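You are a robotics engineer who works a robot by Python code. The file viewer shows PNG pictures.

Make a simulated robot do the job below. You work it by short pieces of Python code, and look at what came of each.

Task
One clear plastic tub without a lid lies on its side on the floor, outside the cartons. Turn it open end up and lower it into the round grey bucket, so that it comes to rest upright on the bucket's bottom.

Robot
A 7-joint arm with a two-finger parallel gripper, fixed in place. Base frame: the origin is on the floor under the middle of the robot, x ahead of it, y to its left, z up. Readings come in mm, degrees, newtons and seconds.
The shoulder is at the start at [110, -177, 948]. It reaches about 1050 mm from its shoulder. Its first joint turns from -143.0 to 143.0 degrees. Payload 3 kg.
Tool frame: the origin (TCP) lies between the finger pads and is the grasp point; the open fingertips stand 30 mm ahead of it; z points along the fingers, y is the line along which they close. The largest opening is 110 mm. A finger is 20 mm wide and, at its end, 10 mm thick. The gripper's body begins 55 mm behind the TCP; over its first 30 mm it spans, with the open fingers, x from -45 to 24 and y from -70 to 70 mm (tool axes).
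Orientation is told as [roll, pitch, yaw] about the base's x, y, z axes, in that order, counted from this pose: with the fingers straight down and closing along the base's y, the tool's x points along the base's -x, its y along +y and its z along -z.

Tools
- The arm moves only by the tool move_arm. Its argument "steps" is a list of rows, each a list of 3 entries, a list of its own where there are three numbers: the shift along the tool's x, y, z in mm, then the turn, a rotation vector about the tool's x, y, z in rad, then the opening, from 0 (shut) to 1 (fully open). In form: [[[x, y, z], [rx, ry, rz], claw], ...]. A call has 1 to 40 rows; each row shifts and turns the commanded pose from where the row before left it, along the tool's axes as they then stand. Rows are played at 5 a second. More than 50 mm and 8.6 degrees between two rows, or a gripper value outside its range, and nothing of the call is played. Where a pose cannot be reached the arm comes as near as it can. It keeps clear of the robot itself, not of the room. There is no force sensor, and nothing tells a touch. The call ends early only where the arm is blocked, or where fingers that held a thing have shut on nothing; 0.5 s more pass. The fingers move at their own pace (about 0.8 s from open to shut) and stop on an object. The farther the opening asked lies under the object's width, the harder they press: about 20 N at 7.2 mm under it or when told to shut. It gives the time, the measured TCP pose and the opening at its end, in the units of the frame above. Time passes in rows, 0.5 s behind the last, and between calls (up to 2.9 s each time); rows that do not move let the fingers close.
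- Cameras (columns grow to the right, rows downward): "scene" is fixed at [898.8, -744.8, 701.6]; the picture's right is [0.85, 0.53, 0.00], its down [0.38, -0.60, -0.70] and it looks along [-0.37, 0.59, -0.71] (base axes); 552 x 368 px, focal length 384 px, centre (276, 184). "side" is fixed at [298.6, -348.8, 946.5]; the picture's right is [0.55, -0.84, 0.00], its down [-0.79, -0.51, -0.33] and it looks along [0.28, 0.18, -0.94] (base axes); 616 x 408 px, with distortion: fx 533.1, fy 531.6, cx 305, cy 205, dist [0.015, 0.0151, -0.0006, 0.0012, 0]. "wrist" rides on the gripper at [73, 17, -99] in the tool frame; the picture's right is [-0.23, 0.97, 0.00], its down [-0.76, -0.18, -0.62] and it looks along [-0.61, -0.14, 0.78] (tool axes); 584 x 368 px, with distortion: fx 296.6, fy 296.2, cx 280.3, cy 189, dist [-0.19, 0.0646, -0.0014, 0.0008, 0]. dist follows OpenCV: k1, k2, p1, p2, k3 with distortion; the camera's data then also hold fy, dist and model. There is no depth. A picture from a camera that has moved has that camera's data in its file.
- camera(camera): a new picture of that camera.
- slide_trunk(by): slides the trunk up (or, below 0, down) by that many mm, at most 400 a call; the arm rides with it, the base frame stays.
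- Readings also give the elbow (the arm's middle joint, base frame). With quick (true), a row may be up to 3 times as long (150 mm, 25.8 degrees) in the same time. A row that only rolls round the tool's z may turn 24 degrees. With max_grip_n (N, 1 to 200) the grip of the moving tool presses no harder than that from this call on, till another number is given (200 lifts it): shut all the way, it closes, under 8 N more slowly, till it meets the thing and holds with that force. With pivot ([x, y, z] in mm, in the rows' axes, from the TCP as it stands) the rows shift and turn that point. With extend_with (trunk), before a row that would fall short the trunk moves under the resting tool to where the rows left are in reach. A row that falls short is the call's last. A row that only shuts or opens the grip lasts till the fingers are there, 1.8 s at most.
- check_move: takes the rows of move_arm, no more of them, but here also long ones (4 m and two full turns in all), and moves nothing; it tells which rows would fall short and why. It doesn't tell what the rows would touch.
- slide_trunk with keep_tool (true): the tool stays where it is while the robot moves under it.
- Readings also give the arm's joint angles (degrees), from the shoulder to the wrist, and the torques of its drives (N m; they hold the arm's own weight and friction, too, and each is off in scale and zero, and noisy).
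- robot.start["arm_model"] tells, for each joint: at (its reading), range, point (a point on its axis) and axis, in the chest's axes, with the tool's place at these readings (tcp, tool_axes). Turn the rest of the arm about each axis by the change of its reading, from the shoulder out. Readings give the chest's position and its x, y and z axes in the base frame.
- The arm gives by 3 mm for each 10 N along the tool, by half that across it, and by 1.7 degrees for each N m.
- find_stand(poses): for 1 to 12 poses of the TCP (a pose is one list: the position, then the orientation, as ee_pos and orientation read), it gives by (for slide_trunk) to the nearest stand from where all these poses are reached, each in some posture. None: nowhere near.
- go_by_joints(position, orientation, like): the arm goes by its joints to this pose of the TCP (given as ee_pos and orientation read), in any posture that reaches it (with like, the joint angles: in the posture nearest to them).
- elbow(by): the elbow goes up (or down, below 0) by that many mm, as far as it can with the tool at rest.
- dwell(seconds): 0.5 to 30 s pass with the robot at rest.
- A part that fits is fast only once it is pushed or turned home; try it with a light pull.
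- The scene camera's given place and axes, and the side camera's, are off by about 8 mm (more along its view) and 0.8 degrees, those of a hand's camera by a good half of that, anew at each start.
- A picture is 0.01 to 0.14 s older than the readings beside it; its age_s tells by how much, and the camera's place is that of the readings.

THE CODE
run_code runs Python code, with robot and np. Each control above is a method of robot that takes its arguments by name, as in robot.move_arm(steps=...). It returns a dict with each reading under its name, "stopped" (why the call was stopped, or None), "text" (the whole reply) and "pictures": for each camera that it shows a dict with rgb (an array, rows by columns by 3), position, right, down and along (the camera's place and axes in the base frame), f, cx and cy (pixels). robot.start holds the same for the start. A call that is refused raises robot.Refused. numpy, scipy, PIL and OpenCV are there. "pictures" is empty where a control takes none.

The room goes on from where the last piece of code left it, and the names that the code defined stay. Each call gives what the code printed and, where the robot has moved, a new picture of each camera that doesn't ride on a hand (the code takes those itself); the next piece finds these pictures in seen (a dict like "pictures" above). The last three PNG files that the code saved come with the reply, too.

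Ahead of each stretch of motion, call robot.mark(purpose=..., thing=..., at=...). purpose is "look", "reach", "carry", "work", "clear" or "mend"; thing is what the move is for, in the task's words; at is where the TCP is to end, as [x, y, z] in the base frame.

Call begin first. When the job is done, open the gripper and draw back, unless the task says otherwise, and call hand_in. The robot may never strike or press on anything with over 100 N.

Request:
begin()

```text
The code runs in /workdir/runs/start0.
time: 0.0
ee_pos: [319.3, -293.1, 270.3]
orientation: [0.1, 0.0, 0.1]
finger_gap: 109.9
joint angles: [36.3, -6.2, 21.5, 36.5, 44.7, -37.8, 1.7]
joint torques: [0.01, 4.94, 0.79, 3.51, -0.01, -0.03, 0.04]
elbow: [104.4, -299.3, 486.5]
trunk travel left (down, up): [-255.0, 635.0]
chest position: [0.1, -2.5, 861.9]
chest axes: [[1.0, -0.0002, -0.0003], [0.0002, 1.0, 0.0017], [0.0003, -0.0017, 1.0]]
at 0 s; pictures: scene, side
```

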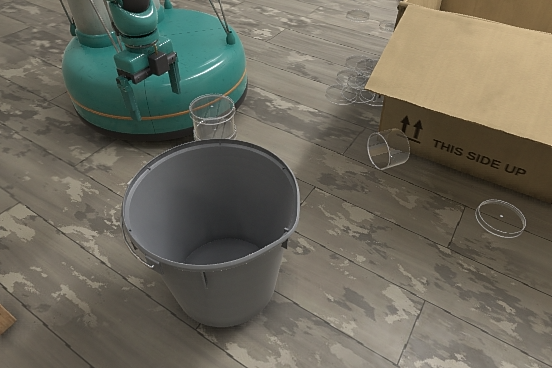

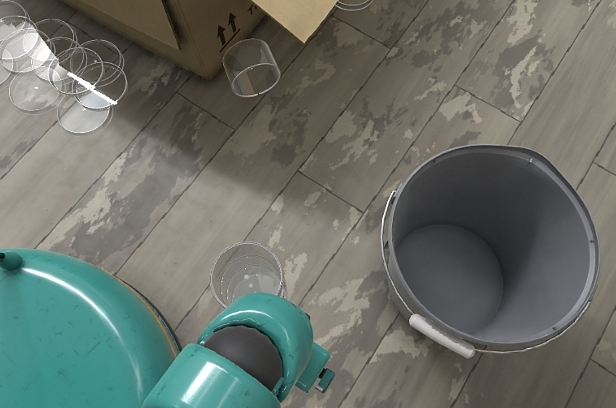

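```python
from PIL import Image
import cv2
print(robot.start.keys())
print(robot.start['text'])
print(robot.start['arm_model'])
P=robot.start['pictures']
for k,v in P.items():
    print(k,{a:b for a,b in v.items() if a!='rgb'})
def crop(img,box,s,name):
    im=Image.fromarray(img).crop(box)
    im=im.resize((im.width*s,im.height*s),Image.BICUBIC); im.save(name)
crop(P['scene']['rgb'],(350,110,430,190),11,'a.png')
crop(P['side']['rgb'],(210,25,295,110),11,'b.png')
w=robot.camera(camera='wrist')
print({a:b for a,b in w['pictures']['wrist'].items() if a!='rgb'})
crop(w['pictures']['wrist']['rgb'],(0,0,584,368),2,'c.png')
```

```text
dict_keys(['stopped', 'text', 'time', 'ee_pos', 'orientation', 'finger_gap', 'joint angles', 'joint torques', 'elbow', 'trunk travel left (down, up)', 'chest position', 'chest axes', 'pictures', 'arm_model'])
time: 0.0
ee_pos: [319.3, -293.1, 270.3]
orientation: [0.1, 0.0, 0.1]
finger_gap: 109.9
joint angles: [36.3, -6.2, 21.5, 36.5, 44.7, -37.8, 1.7]
joint torques: [0.01, 4.94, 0.79, 3.51, -0.01, -0.03, 0.04]
elbow: [104.4, -299.3, 486.5]
trunk travel left (down, up): [-255.0, 635.0]
chest position: [0.1, -2.5, 861.9]
chest axes: [[1.0, -0.0002, -0.0003], [0.0002, 1.0, 0.0017], [0.0003, -0.0017, 1.0]]
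{'at': [36.32, -6.2, 21.46, 36.52, 44.69, -37.83, 1.73], 'range': [[-141.0, 141.0], [-24.0, 37.0], [-36.0, 36.0], [-17.0, 37.0], [-164.0, 164.0], [-39.0, 39.0], [-172.0, 172.0]], 'point': [[109.7, -175.6, 85.4], [92.8, -163.5, -128.0], [46.4, -159.2, -247.2], [102.7, -297.7, -378.4], [162.5, -295.8, -352.4], [319.7, -291.2, -396.5], [319.7, -291.4, -456.5]], 'axis': [[0.0003, -0.0017, -1.0], [-1.7768, -2.4173, 0.0035], [-1.5276, 1.1238, 0.6352], [-1.0357, -2.87, 2.5866], [0.9168, 0.0282, 0.3984], [0.0894, -2.9987, 0.0069], [-0.0002, -0.0023, -1.0]], 'slides': [False, False, False, False, False, False, False], 'tcp': [319.6, -291.7, -591.5], 'tool_axes': [[-1.0, 0.0004, 0.0002], [0.0004, 1.0, -0.0023], [-0.0002, -0.0023, -1.0]]}
scene {'position': array([ 898.8, -744.8,  701.6]), 'right': array([0.8466, 0.5322, 0.    ]), 'down': array([ 0.3789, -0.6026, -0.7023]), 'along': array([-0.3738,  0.5946, -0.7118]), 'f': 384.4, 'cx': 276.0, 'cy': 184.0, 'age_s': 0.07}
wrist {'position': array([ 248. , -275.4,  368.6]), 'right': array([0.2284, 0.9736, 0.0014]), 'down': array([ 0.7614, -0.1796,  0.6229]), 'along': array([ 0.6066, -0.1411, -0.7823]), 'f': 296.6, 'cx': 280.3, 'cy': 189.0, 'fy': 296.2, 'dist': array([-0.19  ,  0.0646, -0.0014,  0.0008,  0.    ]), 'model': 'radial', 'age_s': 0.019}
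side {'position': array([ 298.6, -348.8,  946.5]), 'right': array([ 0.5456, -0.8381,  0.    ]), 'down': array([-0.7898, -0.5142, -0.3345]), 'along': array([ 0.2803,  0.1825, -0.9424]), 'f': 533.1, 'cx': 305.0, 'cy': 205.0, 'fy': 531.6, 'dist': array([ 0.015 ,  0.0151, -0.0006,  0.0012,  0.    ]), 'model': 'radial', 'age_s': 0.056}
{'position': array([ 248. , -275.4,  368.6]), 'right': array([0.2284, 0.9736, 0.0014]), 'down': array([ 0.7614, -0.1796,  0.6229]), 'along': array([ 0.6066, -0.1411, -0.7823]), 'f': 296.6, 'cx': 280.3, 'cy': 189.0, 'fy': 296.2, 'dist': array([-0.19  ,  0.0646, -0.0014,  0.0008,  0.    ]), 'model': 'radial', 'age_s': 0.019}
at 0 s; pictures: a.png, b.png, c.png
```

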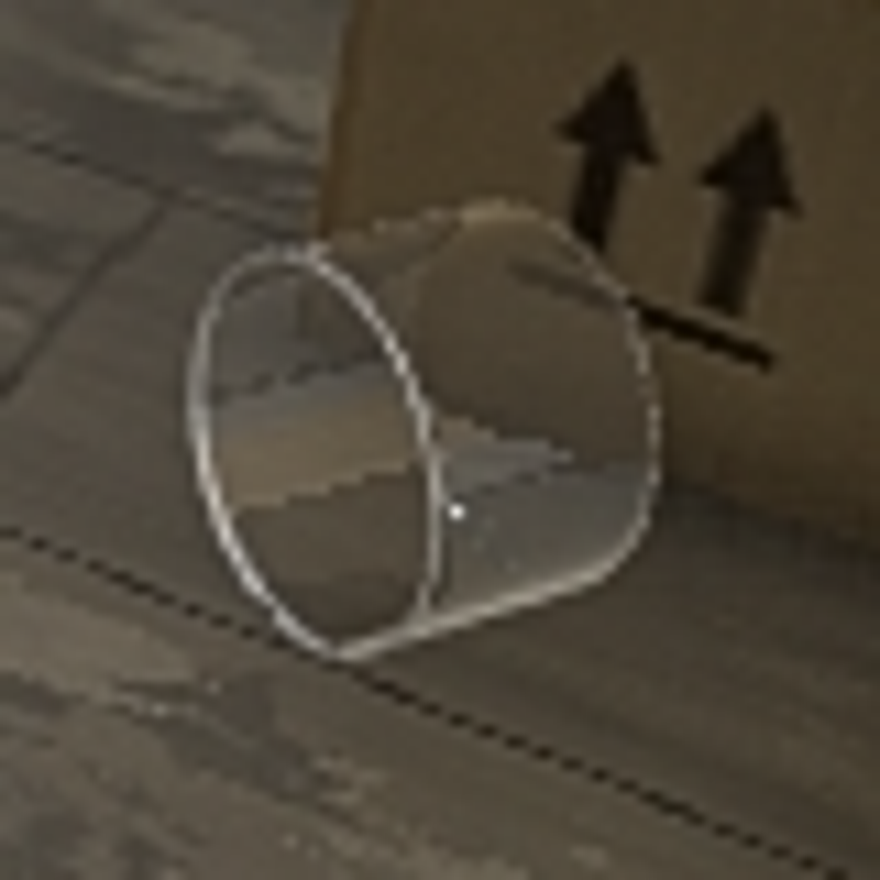

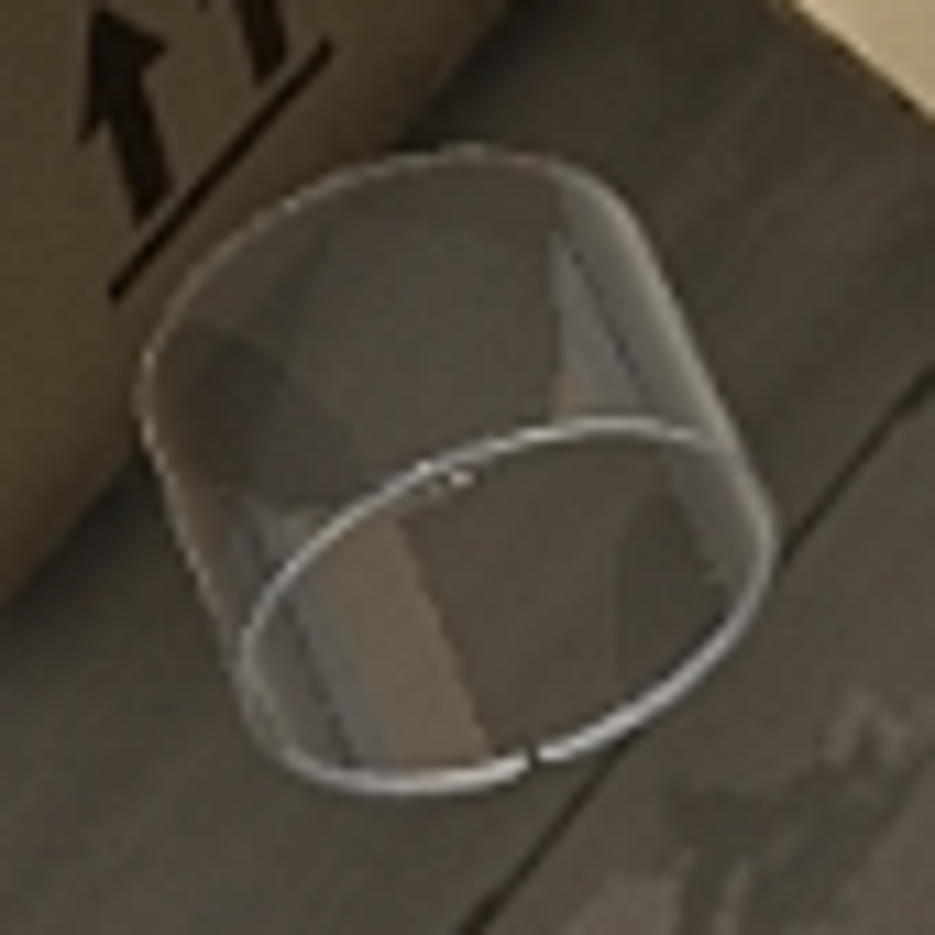

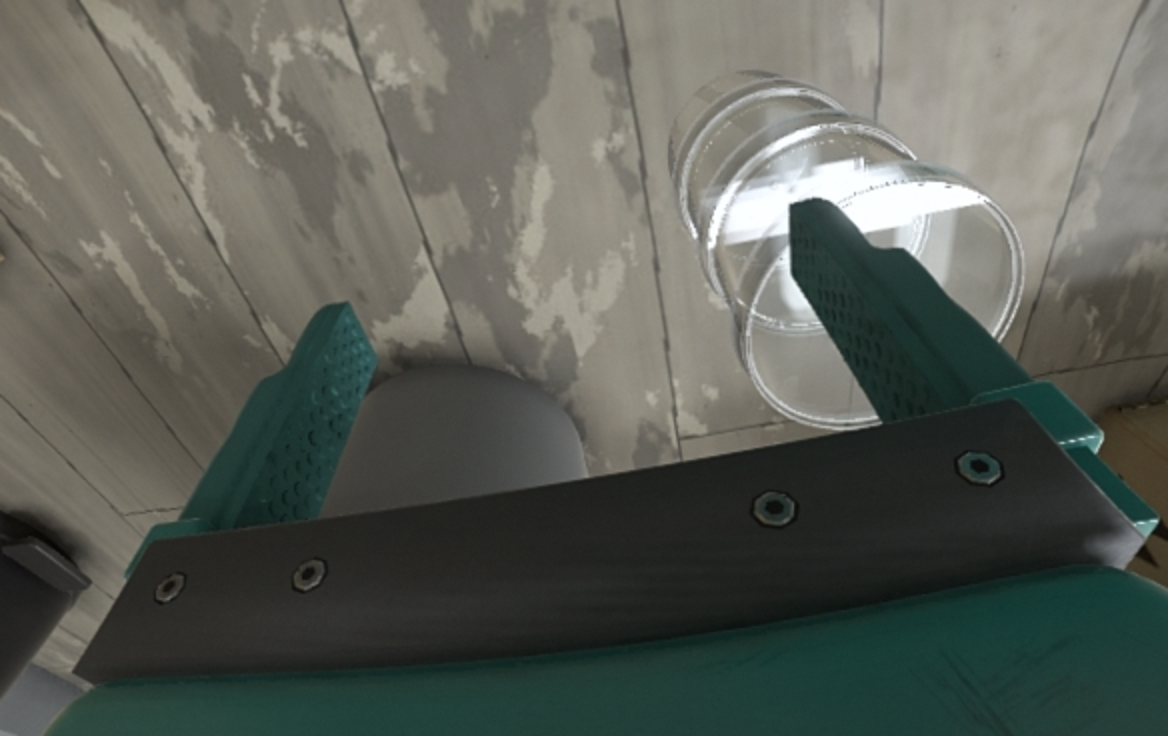

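```python
crop(P['scene']['rgb'],(0,0,552,368),3,'a.png')
crop(P['side']['rgb'],(0,0,616,408),3,'b.png')
```

```text
at 0 s; pictures: a.png, b.png
```

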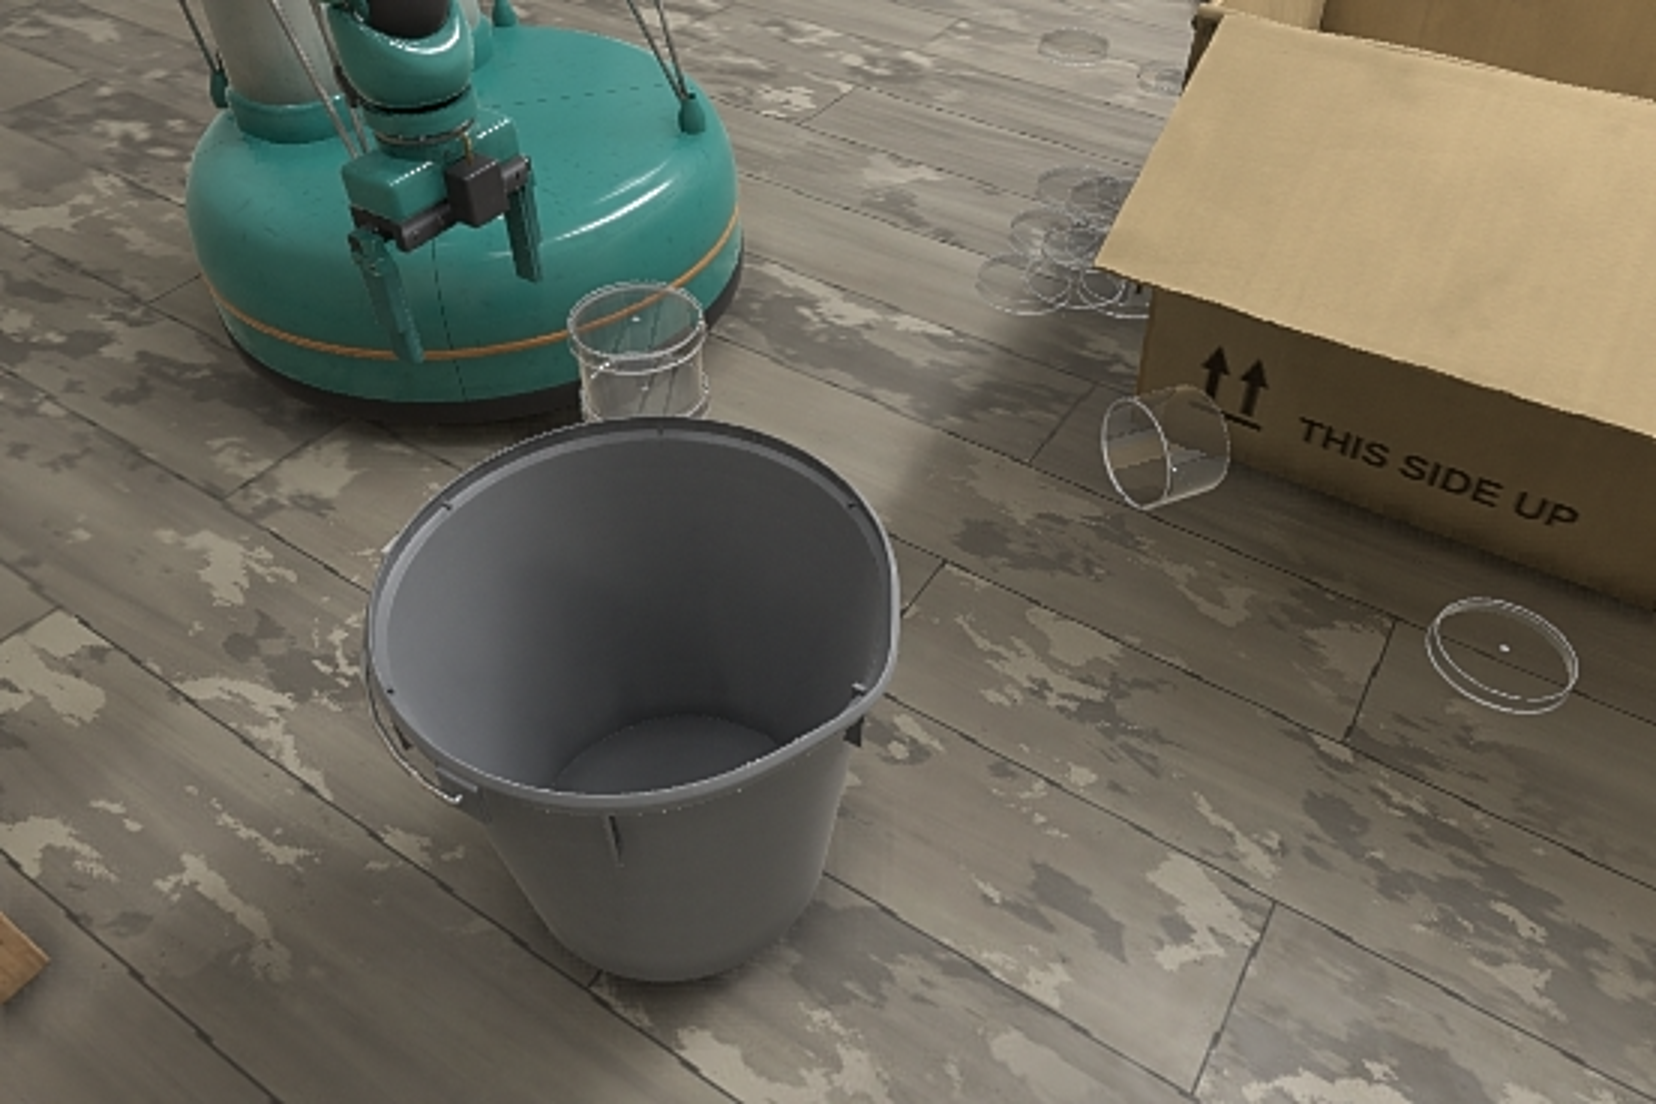

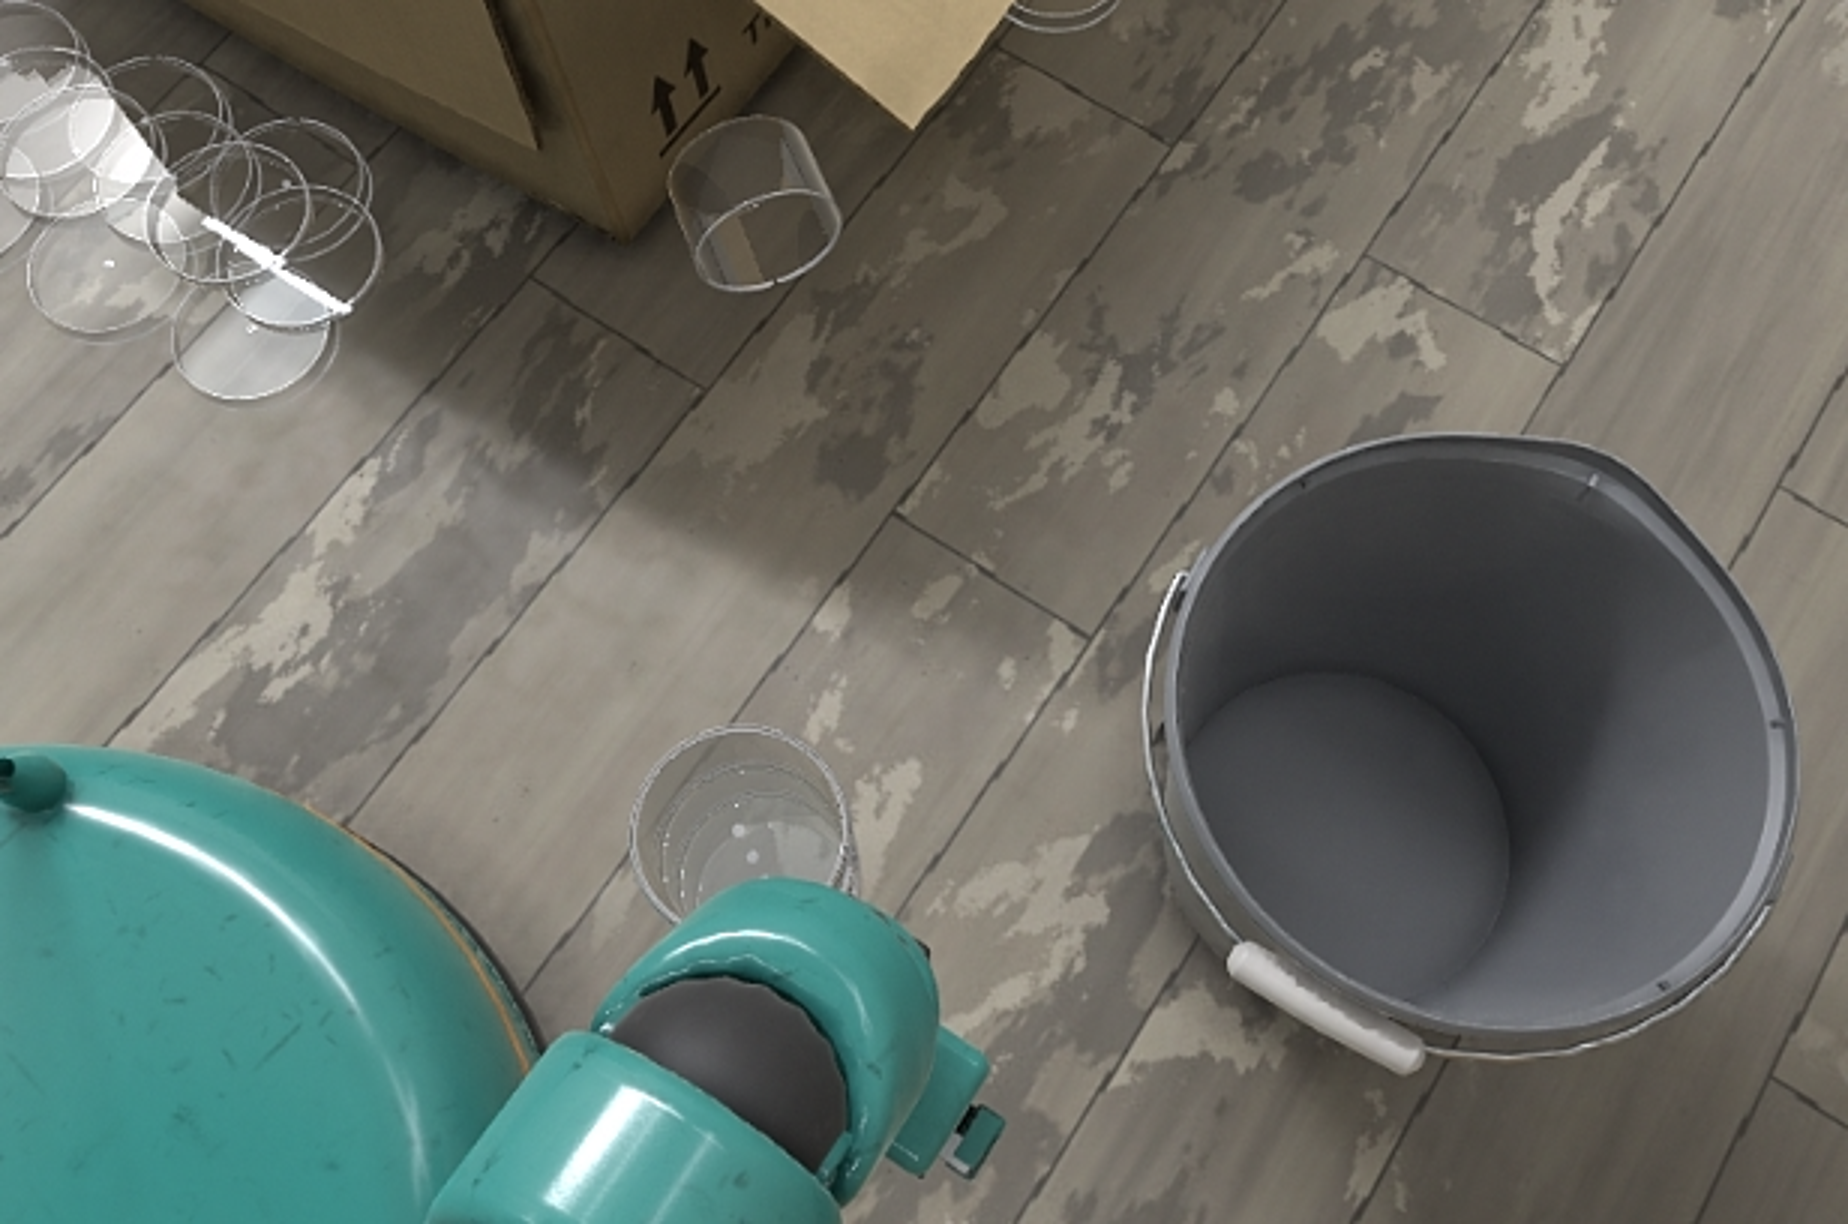

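```python
from scipy.optimize import least_squares
from scipy.spatial.transform import Rotation as Rot
np.set_printoptions(precision=2,suppress=True)
def K(c): return np.array([[c['f'],0,c['cx']],[0,c.get('fy',c['f']),c['cy']],[0,0,1.]])
def D(c): return np.array(c.get('dist',np.zeros(5)),float)
def RC(c):
    M=np.array([c['right'],c['down'],c['along']],float)
    u,s,vt=np.linalg.svd(M); return u@vt
def proj(c,X):
    X=np.atleast_2d(X).astype(float)
    Y=(X-c['position'])@RC(c).T
    p,_=cv2.projectPoints(Y.reshape(-1,1,3),np.zeros(3),np.zeros(3),K(c),D(c))
    return p.reshape(-1,2)
def ray(c,uv):
    n=cv2.undistortPointsIter(np.array(uv,float).reshape(-1,1,2),K(c),D(c),None,None,(3,100,1e-9)).reshape(2)
    d=RC(c).T@np.array([n[0],n[1],1]); return d/np.linalg.norm(d)
def onz(c,uv,z=0):
    d=ray(c,uv); return c['position']+d*(z-c['position'][2])/d[2]
def tri(obs):
    A=np.zeros((3,3));b=np.zeros(3)
    for c,uv in obs:
        d=ray(c,uv);M=np.eye(3)-np.outer(d,d);A+=M;b+=M@c['position']
    X=np.linalg.solve(A,b)
    return X,[proj(c,X)[0]-uv for c,uv in obs]
sc,sd,w0=P['scene'],P['side'],w['pictures']['wrist']
for uv in [(1030,463),(1098,383),(946,562),(1396,622),(1347,742),(1275,903),(1193,1095),(225,497),(588,988)]:
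    print('scene',uv,onz(sc,np.array(uv)/3))
for uv in [(706,390),(533,277),(897,512),(1090,638),(1172,147),(998,47),(1368,257),(1562,365),(1783,488),(1773,1077)]:
    print('side',uv,onz(sd,np.array(uv)/3))
for uv in [(680,438),(130,514)]:
    print('wrist',uv,onz(w0,np.array(uv)/2))
print('flap corner',tri([(sc,np.array([1096,264])/3),(sd,np.array([912,129])/3)]))
print('carton corner',onz(sd,np.array([625,241])/3))
print('stack top',tri([(sc,np.array([637,322])/3),(sd,np.array([740,832])/3)]))
```

```text
scene (1030, 463) [627.02  38.65   0.  ]
scene (1098, 383) [632.51 185.67   0.  ]
scene (946, 562) [ 621.37 -115.6     0.  ]
scene (1396, 622) [960.35  17.91   0.  ]
scene (1347, 742) [ 957.84 -121.78   -0.  ]
scene (1275, 903) [ 951.61 -276.75    0.  ]
scene (1193, 1095) [ 947.63 -422.24    0.  ]
scene (225, 497) [  35.65 -387.92    0.  ]
scene (588, 988) [ 606.82 -561.03    0.  ]
side (706, 390) [637.32  36.57   0.  ]
side (533, 277) [643.06 184.69   0.  ]
side (897, 512) [ 632.84 -117.39    0.  ]
side (1090, 638) [ 626.93 -265.44    0.  ]
side (1172, 147) [ 969.7  -126.06    0.  ]
side (998, 47) [975.39  21.05   0.  ]
side (1368, 257) [ 965.13 -282.24    0.  ]
side (1562, 365) [ 961.07 -428.18    0.  ]
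side (1783, 488) [ 956.21 -584.65    0.  ]
side (1773, 1077) [ 611.45 -723.19    0.  ]
wrist (680, 438) [ 623.13 -255.75    0.  ]
wrist (130, 514) [ 613.41 -854.53    0.  ]
flap corner (array([695.84, -88.83, 299.2 ]), [array([ 1.25, -0.86]), array([0.27, 2.03])])
carton corner [699.93 149.33   0.  ]
stack top (array([ 383.31, -195.53,  201.35]), [array([ 0.4 , -0.16]), array([0.21, 0.66])])
at 0 s; pictures: none, as the robot has not moved
```

```python
def ortho(c,x0,x1,y0,y1,res=1.0,z=0):
    xs=np.arange(x0,x1,res);ys=np.arange(y0,y1,res)
    X,Y=np.meshgrid(xs,ys[::-1])
    pts=np.stack([X.ravel(),Y.ravel(),np.full(X.size,z)],1)
    Yc=(pts-c['position'])@RC(c).T
    n=Yc[:,:2]/Yc[:,2:]; k=D(c); r2=(n**2).sum(1)
    rad=1+k[0]*r2+k[1]*r2**2
    u=n[:,0]*rad+2*k[2]*n[:,0]*n[:,1]+k[3]*(r2+2*n[:,0]**2)
    v=n[:,1]*rad+2*k[3]*n[:,0]*n[:,1]+k[2]*(r2+2*n[:,1]**2)
    u=u*c['f']+c['cx'];v=v*c.get('fy',c['f'])+c['cy']
    u[Yc[:,2]<0]=-1
    return cv2.remap(c['rgb'],u.reshape(X.shape).astype('f4'),v.reshape(X.shape).astype('f4'),cv2.INTER_CUBIC)
ims=[ortho(c,200,1100,-900,300,1.5) for c in (sc,sd,w0)]
Image.fromarray(np.hstack(ims)).save('a.png')
crop(sc['rgb'],(100,0,200,130),8,'b.png')
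```

```text
at 0 s; pictures: a.png, b.png
```

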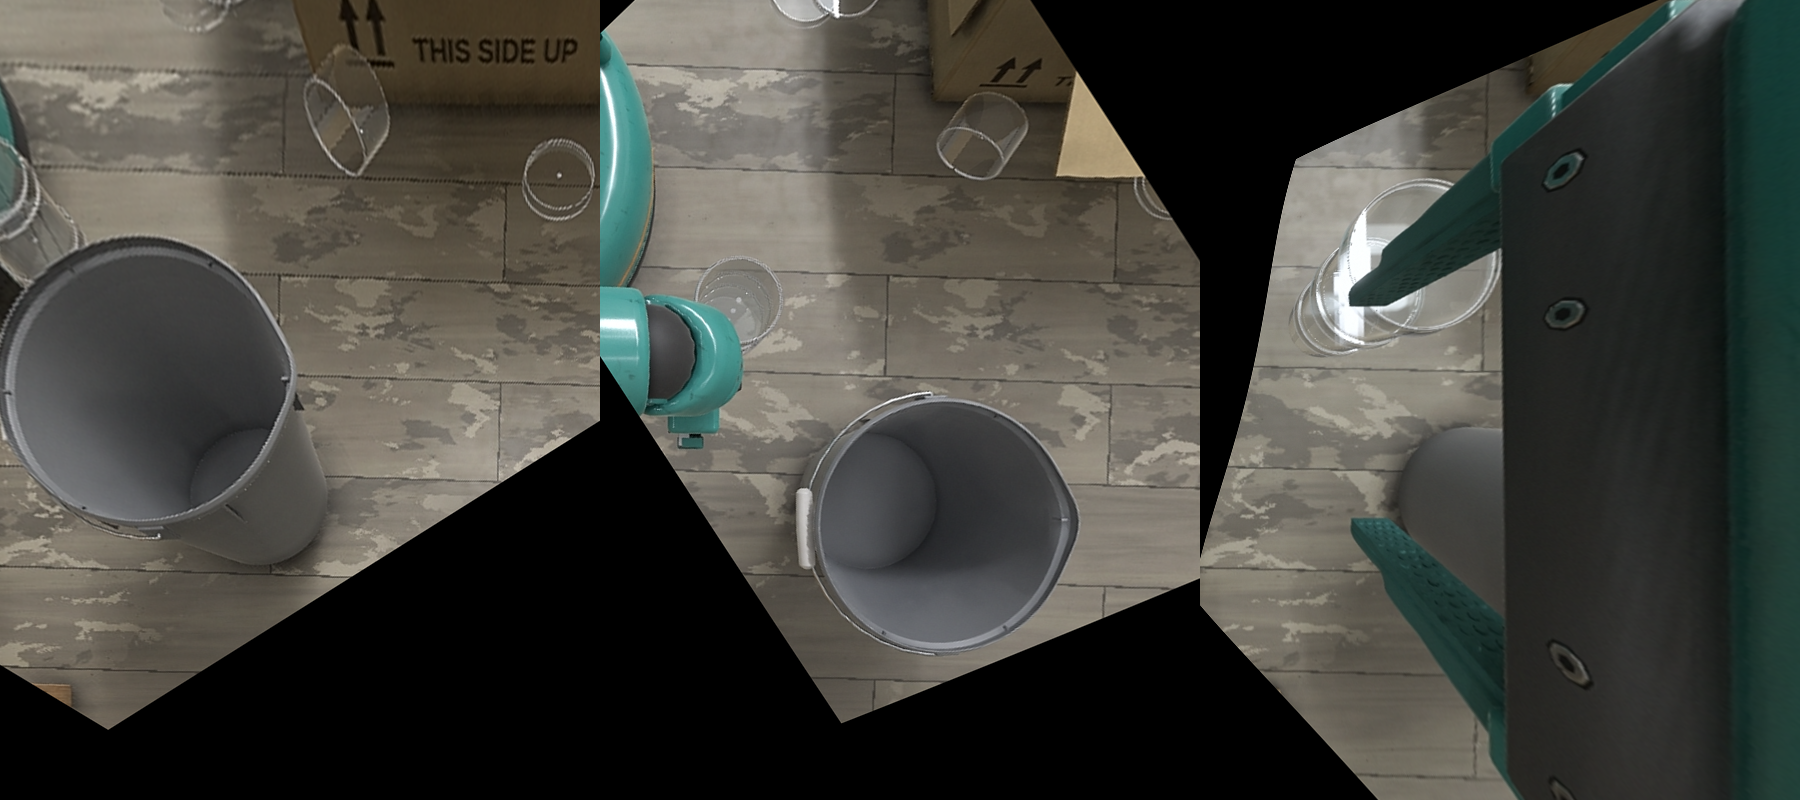

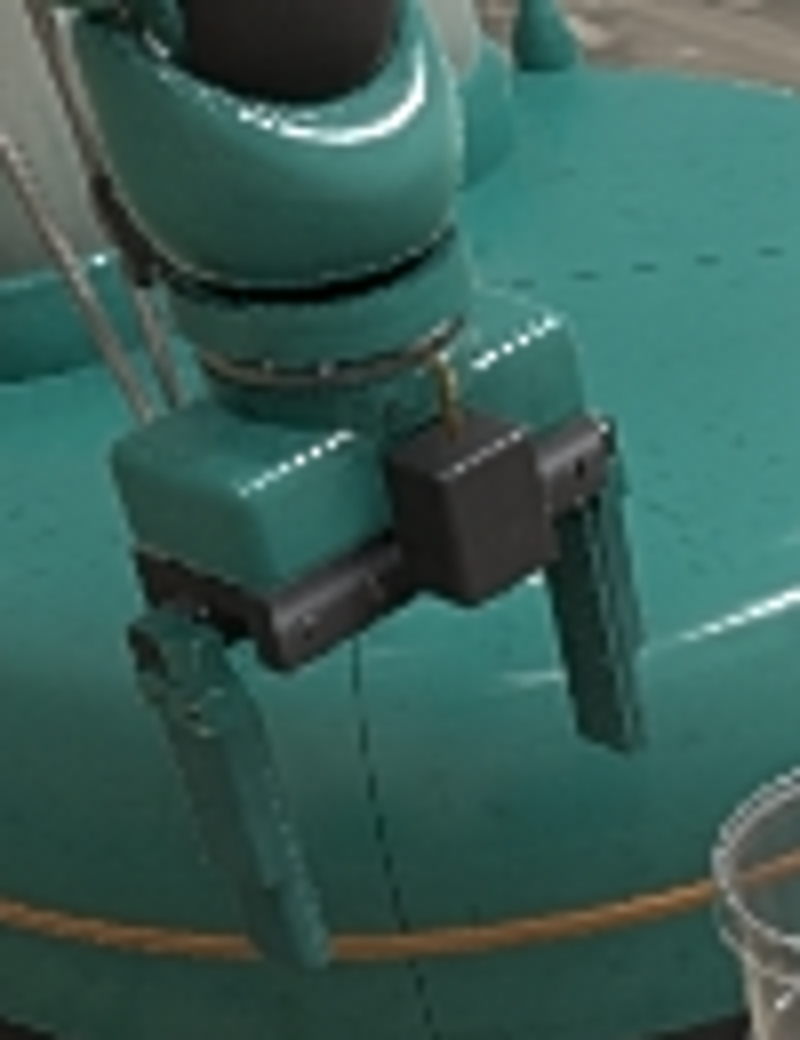

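```python
def Rtool(o): return Rot.from_euler('xyz',o,degrees=True).as_matrix()@np.diag([-1.,1,-1])
def Otool(R): return Rot.from_matrix(R@np.diag([-1.,1,-1])).as_euler('xyz',degrees=True)
def hp(im):
    g=cv2.cvtColor(im,cv2.COLOR_RGB2GRAY).astype('f4')
    g=np.log(g+10)
    return cv2.GaussianBlur(g,(0,0),1.2)-cv2.GaussianBlur(g,(0,0),10)
def matches(c1,c2,box=(100,1200,-900,400),res=1.5,h=24,s=18,th=0.8):
    a0,b0=ortho(c1,*box,res),ortho(c2,*box,res)
    a,b=hp(a0),hp(b0); out=[]
    H,W=a.shape
    for i in range(h+s,H-h-s,30):
        for j in range(h+s,W-h-s,30):
            if a0[i-h:i+h+1,j-h:j+h+1].max(2).min()==0 or b0[i-h-s:i+h+s+1,j-h-s:j+h+s+1].max(2).min()==0: continue
            t=a[i-h:i+h+1,j-h:j+h+1]
            gx,gy=np.gradient(t); ev=np.linalg.eigvalsh([[ (gx*gx).sum(),(gx*gy).sum()],[(gx*gy).sum(),(gy*gy).sum()]])
            if ev[0]<0.2*ev[1]: continue
            r=cv2.matchTemplate(b[i-h-s:i+h+s+1,j-h-s:j+h+s+1],t,cv2.TM_CCOEFF_NORMED)
            _,m,_,(x,y)=cv2.minMaxLoc(r)
            if m<th or x in(0,2*s) or y in (0,2*s): continue
            dx=(r[y,x-1]-r[y,x+1])/2/(r[y,x-1]-2*m+r[y,x+1]);dy=(r[y-1,x]-r[y+1,x])/2/(r[y-1,x]-2*m+r[y+1,x])
            X1=np.array([box[0]+j*res,box[2]+(H-1-i)*res,0]);X2=X1+np.array([(x+dx-s)*res,-(y+dy-s)*res,0])
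            out.append((proj(c1,X1)[0],proj(c2,X2)[0],X1,X2-X1))
    return out
M={(0,1):matches(sc,sd),(0,2):matches(sc,w0),(1,2):matches(sd,w0)}
for k,v in M.items(): print(k,len(v),np.median([x[3] for x in v],0),np.std([x[3] for x in v],0))
def adj(c,p):
    c=dict(c);R=RC(c); c['position']=c['position']+R.T@p[:3]
    R=Rot.from_rotvec(np.radians(p[3:])).as_matrix()@R
    c['right'],c['down'],c['along']=R; return c
def onzs(c,uv,z=0):
    n=cv2.undistortPointsIter(np.array(uv,float).reshape(-1,1,2),K(c),D(c),None,None,(3,50,1e-9)).reshape(-1,2)
    d=np.c_[n,np.ones(len(n))]@RC(c)
    return c['position']+d*((z-c['position'][2])/d[:,2:])
T0=np.array(robot.start['ee_pos']);R0=Rtool(robot.start['orientation'])
for y in (-65,-55,55,65):
    for x in(-10,10):
        X=T0+R0@np.array([x,y,30]); print(x,y,(proj(sc,X)[0]-[100,0]+.5)*8,(proj(w0,X)[0]+.5)*2)
def res(p):
    cs=[adj(c,p[6*i:6*i+6]) for i,c in enumerate((sc,sd,w0))]
    r=[]
    for (i,j),v in M.items():
        r.append((onzs(cs[i],[x[0] for x in v])-onzs(cs[j],[x[1] for x in v]))[:,:2].ravel()/1.0)
    sg=np.array([5,5,8,.5,.5,.5]*2+[3,3,4,.3,.3,.3])
    r.append(p/sg); return np.concatenate(r)
s=least_squares(res,np.zeros(18),loss='soft_l1');print(s.x.reshape(3,6),np.std(s.fun))
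pc=s.x.reshape(3,6)
SC,SD,W0=[adj(c,pc[i]) for i,c in enumerate((sc,sd,w0))]
```

```text
(0, 1) 70 [13.6   0.64  0.  ] [4.08 2.24 0.  ]
(0, 2) 4 [10.49 -2.09  0.  ] [0.42 0.19 0.  ]
(1, 2) 5 [-2.67  4.49  0.  ] [0.72 0.29 0.  ]
-10 -65 [310.74 978.65] [340.03 367.62]
10 -65 [254.34 953.57] [307.16 308.72]
-10 -55 [340.15 958.53] [371.73 360.95]
10 -55 [283.91 933.83] [340.37 300.51]
-10 55 [636.37 755.96] [780.01 280.35]
10 55 [581.85 734.93] [777.84 206.81]
-10 65 [661.04 739.09] [818.64 273.22]
10 65 [606.68 718.36] [819.49 199.24]
[[ 2.68  1.2  -4.51 -0.01 -0.28  0.31]
 [-3.67  2.37  4.27 -0.02  0.17  0.23]
 [-0.47 -0.79  2.14 -0.07  0.01 -0.19]] 2.309124700913967
at 0 s; pictures: none, as the robot has not moved
```

```python
def cp(pts,org,s): return (np.array(pts,float)+.5)/s-.5+np.array(org)
fs=np.array([T0+R0@np.array([x,y,30]) for x,y in [(-10,-65),(-10,-55),(-10,55),(10,55),(-10,65)]]);us=cp([(305,972),(330,960),(625,755),(580,735),(648,742)],(100,0),8)
fw=np.array([T0+R0@np.array([x,y,30]) for x,y in [(10,-55),(-10,-55),(10,55),(-10,55)]]);uw=cp([(347,302),(378,358),(790,205),(792,272)],(0,0),2)
def res2(p):
    return np.concatenate([res(p),(proj(adj(sc,p[:6]),fs)-us).ravel()/0.7,(proj(adj(w0,p[12:]),fw)-uw).ravel()/1.5])
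s=least_squares(res2,np.zeros(18),loss='soft_l1');pc=s.x.reshape(3,6);print(pc,np.median(abs(s.fun)))
SC,SD,W0=[adj(c,pc[i]) for i,c in enumerate((sc,sd,w0))]
def circ(C,a,r,n=360):
    a=a/np.linalg.norm(a);u=np.cross(a,[0,0,1.]) if abs(a[2])<.9 else np.cross(a,[1.,0,0]);u/=np.linalg.norm(u);v=np.cross(a,u)
    t=np.linspace(0,2*np.pi,n+1)[:,None];return C+r*(np.cos(t)*u+np.sin(t)*v)
def cdist(c,pts3,uv):
    q=proj(c,pts3);A=q[:-1];B=q[1:]-A;o=[]
    for p in uv:
        t=np.clip(((p-A)*B).sum(1)/(B*B).sum(1),0,1);d=p-A-t[:,None]*B;k=np.argmin((d*d).sum(1))
        o.append(np.hypot(*d[k])*np.sign(B[k,0]*d[k,1]-B[k,1]*d[k,0]))
    return np.array(o)
rim_sc=cp([(285,252),(240,268),(205,330),(195,400),(205,480),(245,575),(290,630),(335,655),(428,590),(437,500),(425,420),(395,345),(350,285)],(350,110),11)
bot_sc=cp([(490,207),(560,235),(630,310),(655,400),(655,490),(630,555)],(350,110),11)
rim_sd=cp([(245,665),(275,590),(340,525),(420,475),(520,437),(620,425),(700,437),(765,520),(768,560),(740,630),(680,690),(600,738),(500,772),(400,788),(320,772),(265,725)],(210,25),11)
bot_sd=cp([(143,400),(165,330),(220,255),(290,203),(380,165),(470,150),(560,165),(620,205)],(210,25),11)
def tubax(p): return np.array([np.cos(p[3])*np.cos(p[4]),np.sin(p[3])*np.cos(p[4]),np.sin(p[4])])
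def rt(p):
    a=tubax(p);r=circ(p[:3],a,p[5]);b=circ(p[:3]-a*p[7],a,p[6])
    return np.concatenate([cdist(SC,r,rim_sc),cdist(SD,r,rim_sd),cdist(SC,b,bot_sc),cdist(SD,b,bot_sd)])
s=least_squares(rt,[730,40,48,-2.1,0,47,43,70]);tub=s.x;print(tub,np.degrees(tub[3:5]),np.std(s.fun))
print('bottom centre',tub[:3]-tubax(tub)*tub[7])
# bucket
br_sc=cp([(660,418),(560,432),(470,475),(405,535),(370,620),(390,710),(450,770),(540,803),(620,810),(760,432),(840,475),(885,535)],(0,0),3)
br_sd=cp([(1450,433),(1340,452),(1250,508),(1190,600),(1168,700),(1185,810),(1240,910),(1330,990),(1420,1025),(1520,1035),(1630,1012),(1720,950),(1780,860),(1798,770),(1775,670)],(0,0),3)
def rb(p):
    r=circ(p[:3],np.array([0,0,1.]),p[3]);return np.concatenate([cdist(SC,r,br_sc),cdist(SD,r,br_sd)])
s=least_squares(rb,[600,-450,270,140]);brim=s.x;print('bucket rim',brim,np.std(s.fun))
bb_sc=cp([(555,778),(590,745),(640,720),(690,714),(740,722),(778,740)],(0,0),3)
bb_sd=cp([(1195,735),(1250,688),(1330,672),(1410,692),(1480,755),(1508,850),(1490,935),(1440,992)],(0,0),3)
def rb2(p):
    r=circ(p[:3],np.array([0,0,1.]),p[3]);return np.concatenate([cdist(SC,r,bb_sc),cdist(SD,r,bb_sd)])
s=least_squares(rb2,[600,-450,10,100]);bbot=s.x;print('bucket bottom',bbot,np.std(s.fun))
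print('flap corner',tri([(SC,cp([1096,264],(0,0),3)),(SD,cp([912,129],(0,0),3))]))
print('carton corner',onz(SD,cp([625,241],(0,0),3)),onz(SC,cp([1650,610],(0,0),3)),onz(SC,cp([1240,468],(0,0),3)))
print('stack top',tri([(SC,cp([637,322],(0,0),3)),(SD,cp([740,832],(0,0),3))]))
def ony(c,uv,y):
    d=ray(c,uv); return c['position']+d*(y-c['position'][1])/d[1]
print('hinge',ony(SC,cp([1222,14],(0,0),3),150),ony(SC,cp([1650,100],(0,0),3),150))
print('flap edge',onz(SC,cp([1650,435],(0,0),3),299))
```

```text
[[  3.48   1.48 -11.35   0.    -0.2    0.32]
 [ -2.11   2.07  -2.08   0.01   0.2    0.29]
 [ -2.18   0.58   1.31  -0.17   0.13  -0.2 ]] 0.19928855667197354
[724.43  50.58  48.58  -2.19   0.03  49.04  47.49  62.34] [-125.36    1.44] 0.20769380647036695
bottom centre [760.5  101.4   47.01]
bucket rim [ 596.7  -447.31  257.27  138.72] 0.9805050173314596
bucket bottom [ 595.59 -448.64    3.95  102.74] 0.610415598260982
flap corner (array([696.88, -79.81, 295.86]), [array([-0.41,  0.28]), array([-0.09, -0.68])])
carton corner [693.56 154.98   0.  ] [1145.64  153.47    0.  ] [801.41 144.39   0.  ]
stack top (array([ 380.26, -190.42,  197.13]), [array([-0.37,  0.15]), array([-0.2 , -0.62])])
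hinge [683.8  150.   384.12] [966.52 150.   388.03]
flap edge [1030.41  -81.67  299.  ]
at 0 s; pictures: none, as the robot has not moved
```

```python
ax=tubax(tub)
poses=[[733,63,97,90,0,-35],[690,2,100,90,0,-35],[596,-430,52,0,0,0],[596,-430,340,0,0,0]]
for ps in [poses,poses[:2],poses[2:3],poses[3:]]:
    r=robot.find_stand(poses=ps);print(r)
def rows_to(T,R,T1,R1,claw,n=1):
    rows=[];rv=Rot.from_matrix(R.T@R1).as_rotvec()/n;d=(np.array(T1)-T)/n
    for i in range(n):
        rows.append([(R.T@d).tolist(),rv.tolist(),claw]);R=R@Rot.from_rotvec(rv).as_matrix()
    return rows
r=robot.check_move(steps=rows_to(T0,R0,[690,2,100],Rtool([90,0,-35]),.4));print(r)
```

```text
{'stopped': None, 'text': 'by: None', 'by': None, 'pictures': {}}
{'stopped': None, 'text': 'by: None', 'by': None, 'pictures': {}}
{'stopped': None, 'text': 'by: -200.0', 'by': -200.0, 'pictures': {}}
{'stopped': None, 'text': 'by: 0.0', 'by': 0.0, 'pictures': {}}
{'stopped': None, 'text': 'would fall short: row 1 (row 1: the arm is stretched; short by 137.0 mm and 26.0 degrees; the last pose is in reach with the trunk moved by -250.0 mm; with extend_with the robot looks for a place from which the rows are in reach)', 'would fall short': 'row 1 (row 1: the arm is stretched; short by 137.0 mm and 26.0 degrees; the last pose is in reach with the trunk moved by -250.0 mm; with extend_with the robot looks for a place from which the rows are in reach)', 'pictures': {}}
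at 0 s; pictures: scene, side
```

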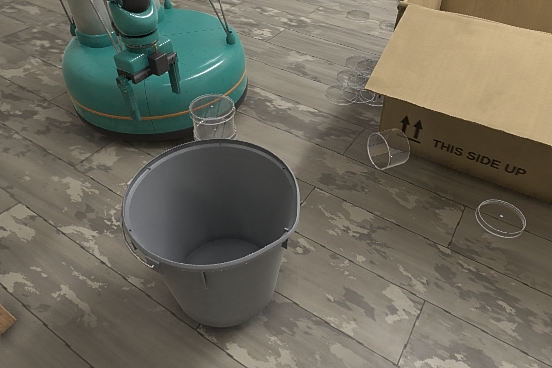

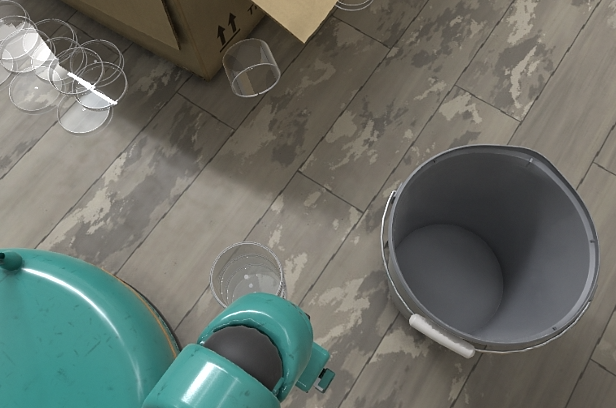

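```python
AM=robot.start['arm_model'];q0=np.array(AM['at']);PT=np.array(AM['point']);AX=np.array(AM['axis']);NN=np.round(np.linalg.norm(AX,axis=1)).astype(int);AU=AX/np.linalg.norm(AX,axis=1)[:,None]
RG=np.array(AM['range'])
CH0=np.array(robot.start['chest position']);CA=np.array(robot.start['chest axes']).T
d=AU[0].copy();prev=PT[0];hinges=[(0,PT[0],AU[0])]
for j in range(1,7):
    if NN[j]==1:
        print(j,'roll; dir',d,AU[j],'off',np.linalg.norm(np.cross(PT[j]-prev,d)),'t',(PT[j]-prev)@d);hinges.append((j,PT[j],AU[j]));prev=PT[j];continue
    ds=[Rot.from_rotvec(AU[j]*np.radians(q0[j])*k).apply(d) for k in range(NN[j]+1)]
    A=np.array([d,sum(ds[1:-1])]).T;x,rs,_,_=np.linalg.lstsq(A,PT[j]-prev,rcond=None);print(j,NN[j],x,rs,d@AU[j])
    p=prev+d*x[0]
    for k in range(NN[j]):
        hinges.append((j,p.copy(),AU[j]));p=p+ds[k+1]*x[1]
    d=ds[-1];prev=PT[j]
for ps in ([733,63,97,90,0,-35],[690,2,100,90,0,-35],[733,63,97,80,0,-35],[733,63,97,70,0,-35],[733,63,97,90,0,-45],[733,63,97,-90,0,145]):
    print(ps,robot.find_stand(poses=[ps])['text'])
```

```text
1 3 [84.83 65.22] [0.] 2.545610578842276e-05
2 2 [65.01 65.25] [0.] 0.0001836982003305262
3 4 [65.13 65.17] [0.] -8.807981348920106e-05
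4 roll; dir [0.92 0.03 0.4 ] [0.92 0.03 0.4 ] off 0.08140703432309154 t 65.2352923875931
5 3 [59.13 65.14] [0.] 0.000252483499607318
6 roll; dir [-0. -0. -1.] [-0. -0. -1.] off 0.0542578640873423 t 60.00030879990689
[733, 63, 97, 90, 0, -35] by: None
[690, 2, 100, 90, 0, -35] by: -200.0
[733, 63, 97, 80, 0, -35] by: -200.0
[733, 63, 97, 70, 0, -35] by: -200.0
[733, 63, 97, 90, 0, -45] by: None
[733, 63, 97, -90, 0, 145] by: None
at 0 s; pictures: scene, side
```

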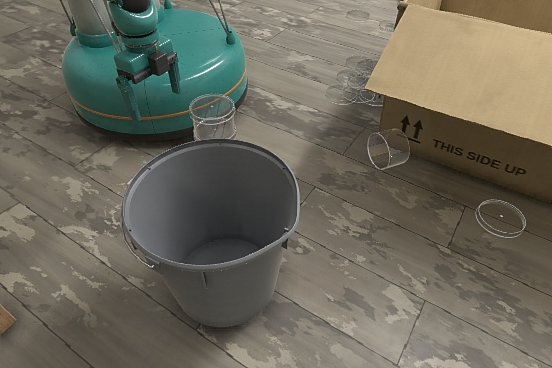

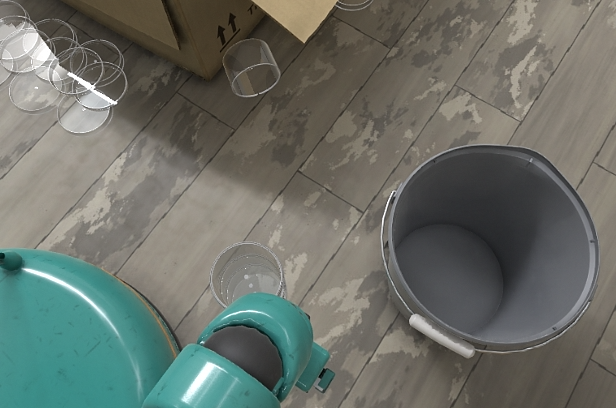

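```python
HJ=[h[0] for h in hinges];HP=np.array([h[1] for h in hinges]);HA=np.array([h[2] for h in hinges])
TCP0=np.array(AM['tcp']);TA0=np.array(AM['tool_axes']).T
def rod(a,t):
    Kx=np.array([[0,-a[2],a[1]],[a[2],0,-a[0]],[-a[1],a[0],0]]);return np.eye(3)+np.sin(t)*Kx+(1-np.cos(t))*Kx@Kx
def fk(q,tr=0):
    R=np.eye(3);t=np.zeros(3);pts=[];dq=np.radians(np.array(q)-q0)
    Rs=[rod(AU[j],dq[j]) for j in range(7)]
    for j,p in zip(HJ,HP):
        pts.append(R@p+t);r=Rs[j];t=t+R@(p-r@p);R=R@r
    pts.append(R@TCP0+t);pts=np.array(pts)@CA.T+CH0+[0,0,tr]
    return pts[-1],CA@R@TA0,pts
print(fk(q0)[0],fk(q0)[2])
def ik(T,R,tr,qs,wq=0.01):
    def f(q):
        t,r,_=fk(q,tr);return np.r_[t-T,Rot.from_matrix(R.T@r).as_rotvec()*300,wq*(q-qs)*NN]
    s=least_squares(f,np.clip(qs,RG[:,0]+.01,RG[:,1]-.01),bounds=(RG[:,0],RG[:,1]));return s.x,np.linalg.norm(s.fun[:3]),np.degrees(np.linalg.norm(s.fun[3:6])/300)
rng=np.random.default_rng(0)
for ps in ([733,63,97,90,0,-35],[733,63,97,87,0,-35],[596,-430,52,0,0,0]):
    print(ps)
    for k in range(8):
        qs=q0 if k==0 else rng.uniform(RG[:,0],RG[:,1])
        q,e,ea=ik(np.array(ps[:3]),Rtool(ps[3:]),-250,qs);print(q,round(e,1),round(ea,1),fk(q,-250)[2][9])
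```

```text
[ 319.46 -293.26  269.81] [[ 109.79 -178.27  946.97]
 [ 109.79 -178.27  862.14]
 [ 104.12 -174.09  797.3 ]
 [  92.83 -165.8   733.59]
 [  76.12 -153.52  671.98]
 [  46.37 -161.27  614.42]
 [   7.86 -188.01  569.21]
 [   6.49 -231.27  520.5 ]
 [  42.83 -274.06  487.42]
 [ 102.62 -299.59  482.98]
 [ 162.44 -297.73  508.95]
 [ 216.66 -296.13  532.47]
 [ 279.73 -294.29  516.29]
 [ 319.62 -293.15  464.81]
 [ 319.6  -293.19  404.81]
 [ 319.46 -293.26  269.81]]
[733, 63, 97, 90, 0, -35]
[  2.59  12.23  -2.57   5.33 107.53 -19.47 -38.16] 0.0 0.0 [ 410.96 -166.02  201.17]
[141.   -15.17 -17.25   2.69 -39.82 -24.63 -46.81] 0.6 0.1 [ 432.63 -130.95  240.67]
[  -7.82    7.23    2.07   16.11  -95.96   15.36 -172.  ] 41.4 10.9 [ 360.29 -162.8   191.15]
[  -7.82    7.23    2.08   16.11  -95.95   15.36 -172.  ] 41.4 10.9 [ 360.29 -162.81  191.15]
[-33.33  13.27  14.59   1.07 -41.74  22.32 137.55] 0.0 0.0 [ 420.31 -145.76  221.79]
[ 23.27  17.06 -12.53  -3.95 -71.5   19.95 118.7 ] 0.0 0.0 [ 454.04 -191.79  247.41]
[  -7.83    7.23    2.08   16.11  -95.94   15.36 -172.  ] 41.4 10.9 [ 360.29 -162.82  191.15]
[  -7.82    7.23    2.07   16.11  -95.95   15.36 -172.  ] 41.4 10.9 [ 360.29 -162.81  191.15]
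[733, 63, 97, 87, 0, -35]
[  4.34  11.38  -3.62   7.2   99.38 -18.42 -30.7 ] 0.0 0.0 [ 403.99 -164.47  199.37]
[ -94.93    0.9    30.41   -1.38 -164.    -18.17  -32.92] 33.2 3.7 [ 368.7 -150.6  233.3]
[  28.05   28.18  -36.    -17.   -164.    -18.97 -104.53] 71.1 26.0 [457.42 -80.32 395.11]
[ 18.33  20.93 -11.02  -9.07 118.97 -21.13 -71.  ] 0.0 0.0 [ 484.49 -190.77  284.31]
[ 13.71  11.49  -8.3    6.33  91.93 -18.41 -32.6 ] 0.0 0.0 [ 406.44 -166.01  203.91]
[141.    37.    36.    37.    66.59  29.48 172.  ] 781.2 52.4 [-125.72 -182.74  748.55]
[ -3.21  11.37   0.25   7.38 -73.68  18.4  149.67] 0.0 0.0 [ 403.49 -164.29  198.35]
[  1.64  11.37  -2.24   7.32 101.78 -18.41 -30.44] 0.0 0.0 [ 403.67 -164.38  198.74]
[596, -430, 52, 0, 0, 0]
[ 12.66  11.41  12.79  18.03  22.03 -35.96 -20.67] 0.0 0.0 [ 391.6  -352.9   281.82]
[  3.26  33.6   20.33 -17.   164.    10.   150.36] 8.1 1.5 [ 505.42 -368.76  483.51]
[-24.01  26.24  33.02  -6.92  12.14 -19.42 -48.07] 0.0 0.0 [ 483.61 -304.82  424.58]
[ 66.91  10.7  -28.44  12.55 134.46  32.15 145.73] 0.0 0.0 [ 416.76 -307.89  316.29]
[ -98.11  -24.     36.      6.44  -26.67   19.88 -172.  ] 19.9 7.8 [ 422.8  -384.75  406.89]
[141.   -14.91 -36.    -0.57  40.88  25.85 144.  ] 20.5 2.9 [ 438.69 -280.2   354.32]
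[ 53.    11.13 -20.69  16.08 145.51  34.32 144.08] 0.0 0.0 [ 419.01 -301.82  296.48]
[ -16.52    3.7    36.     18.52 -116.52   30.56 -172.  ] 49.0 10.3 [ 332.12 -366.44  323.24]
at 0 s; pictures: none, as the robot has not moved
```

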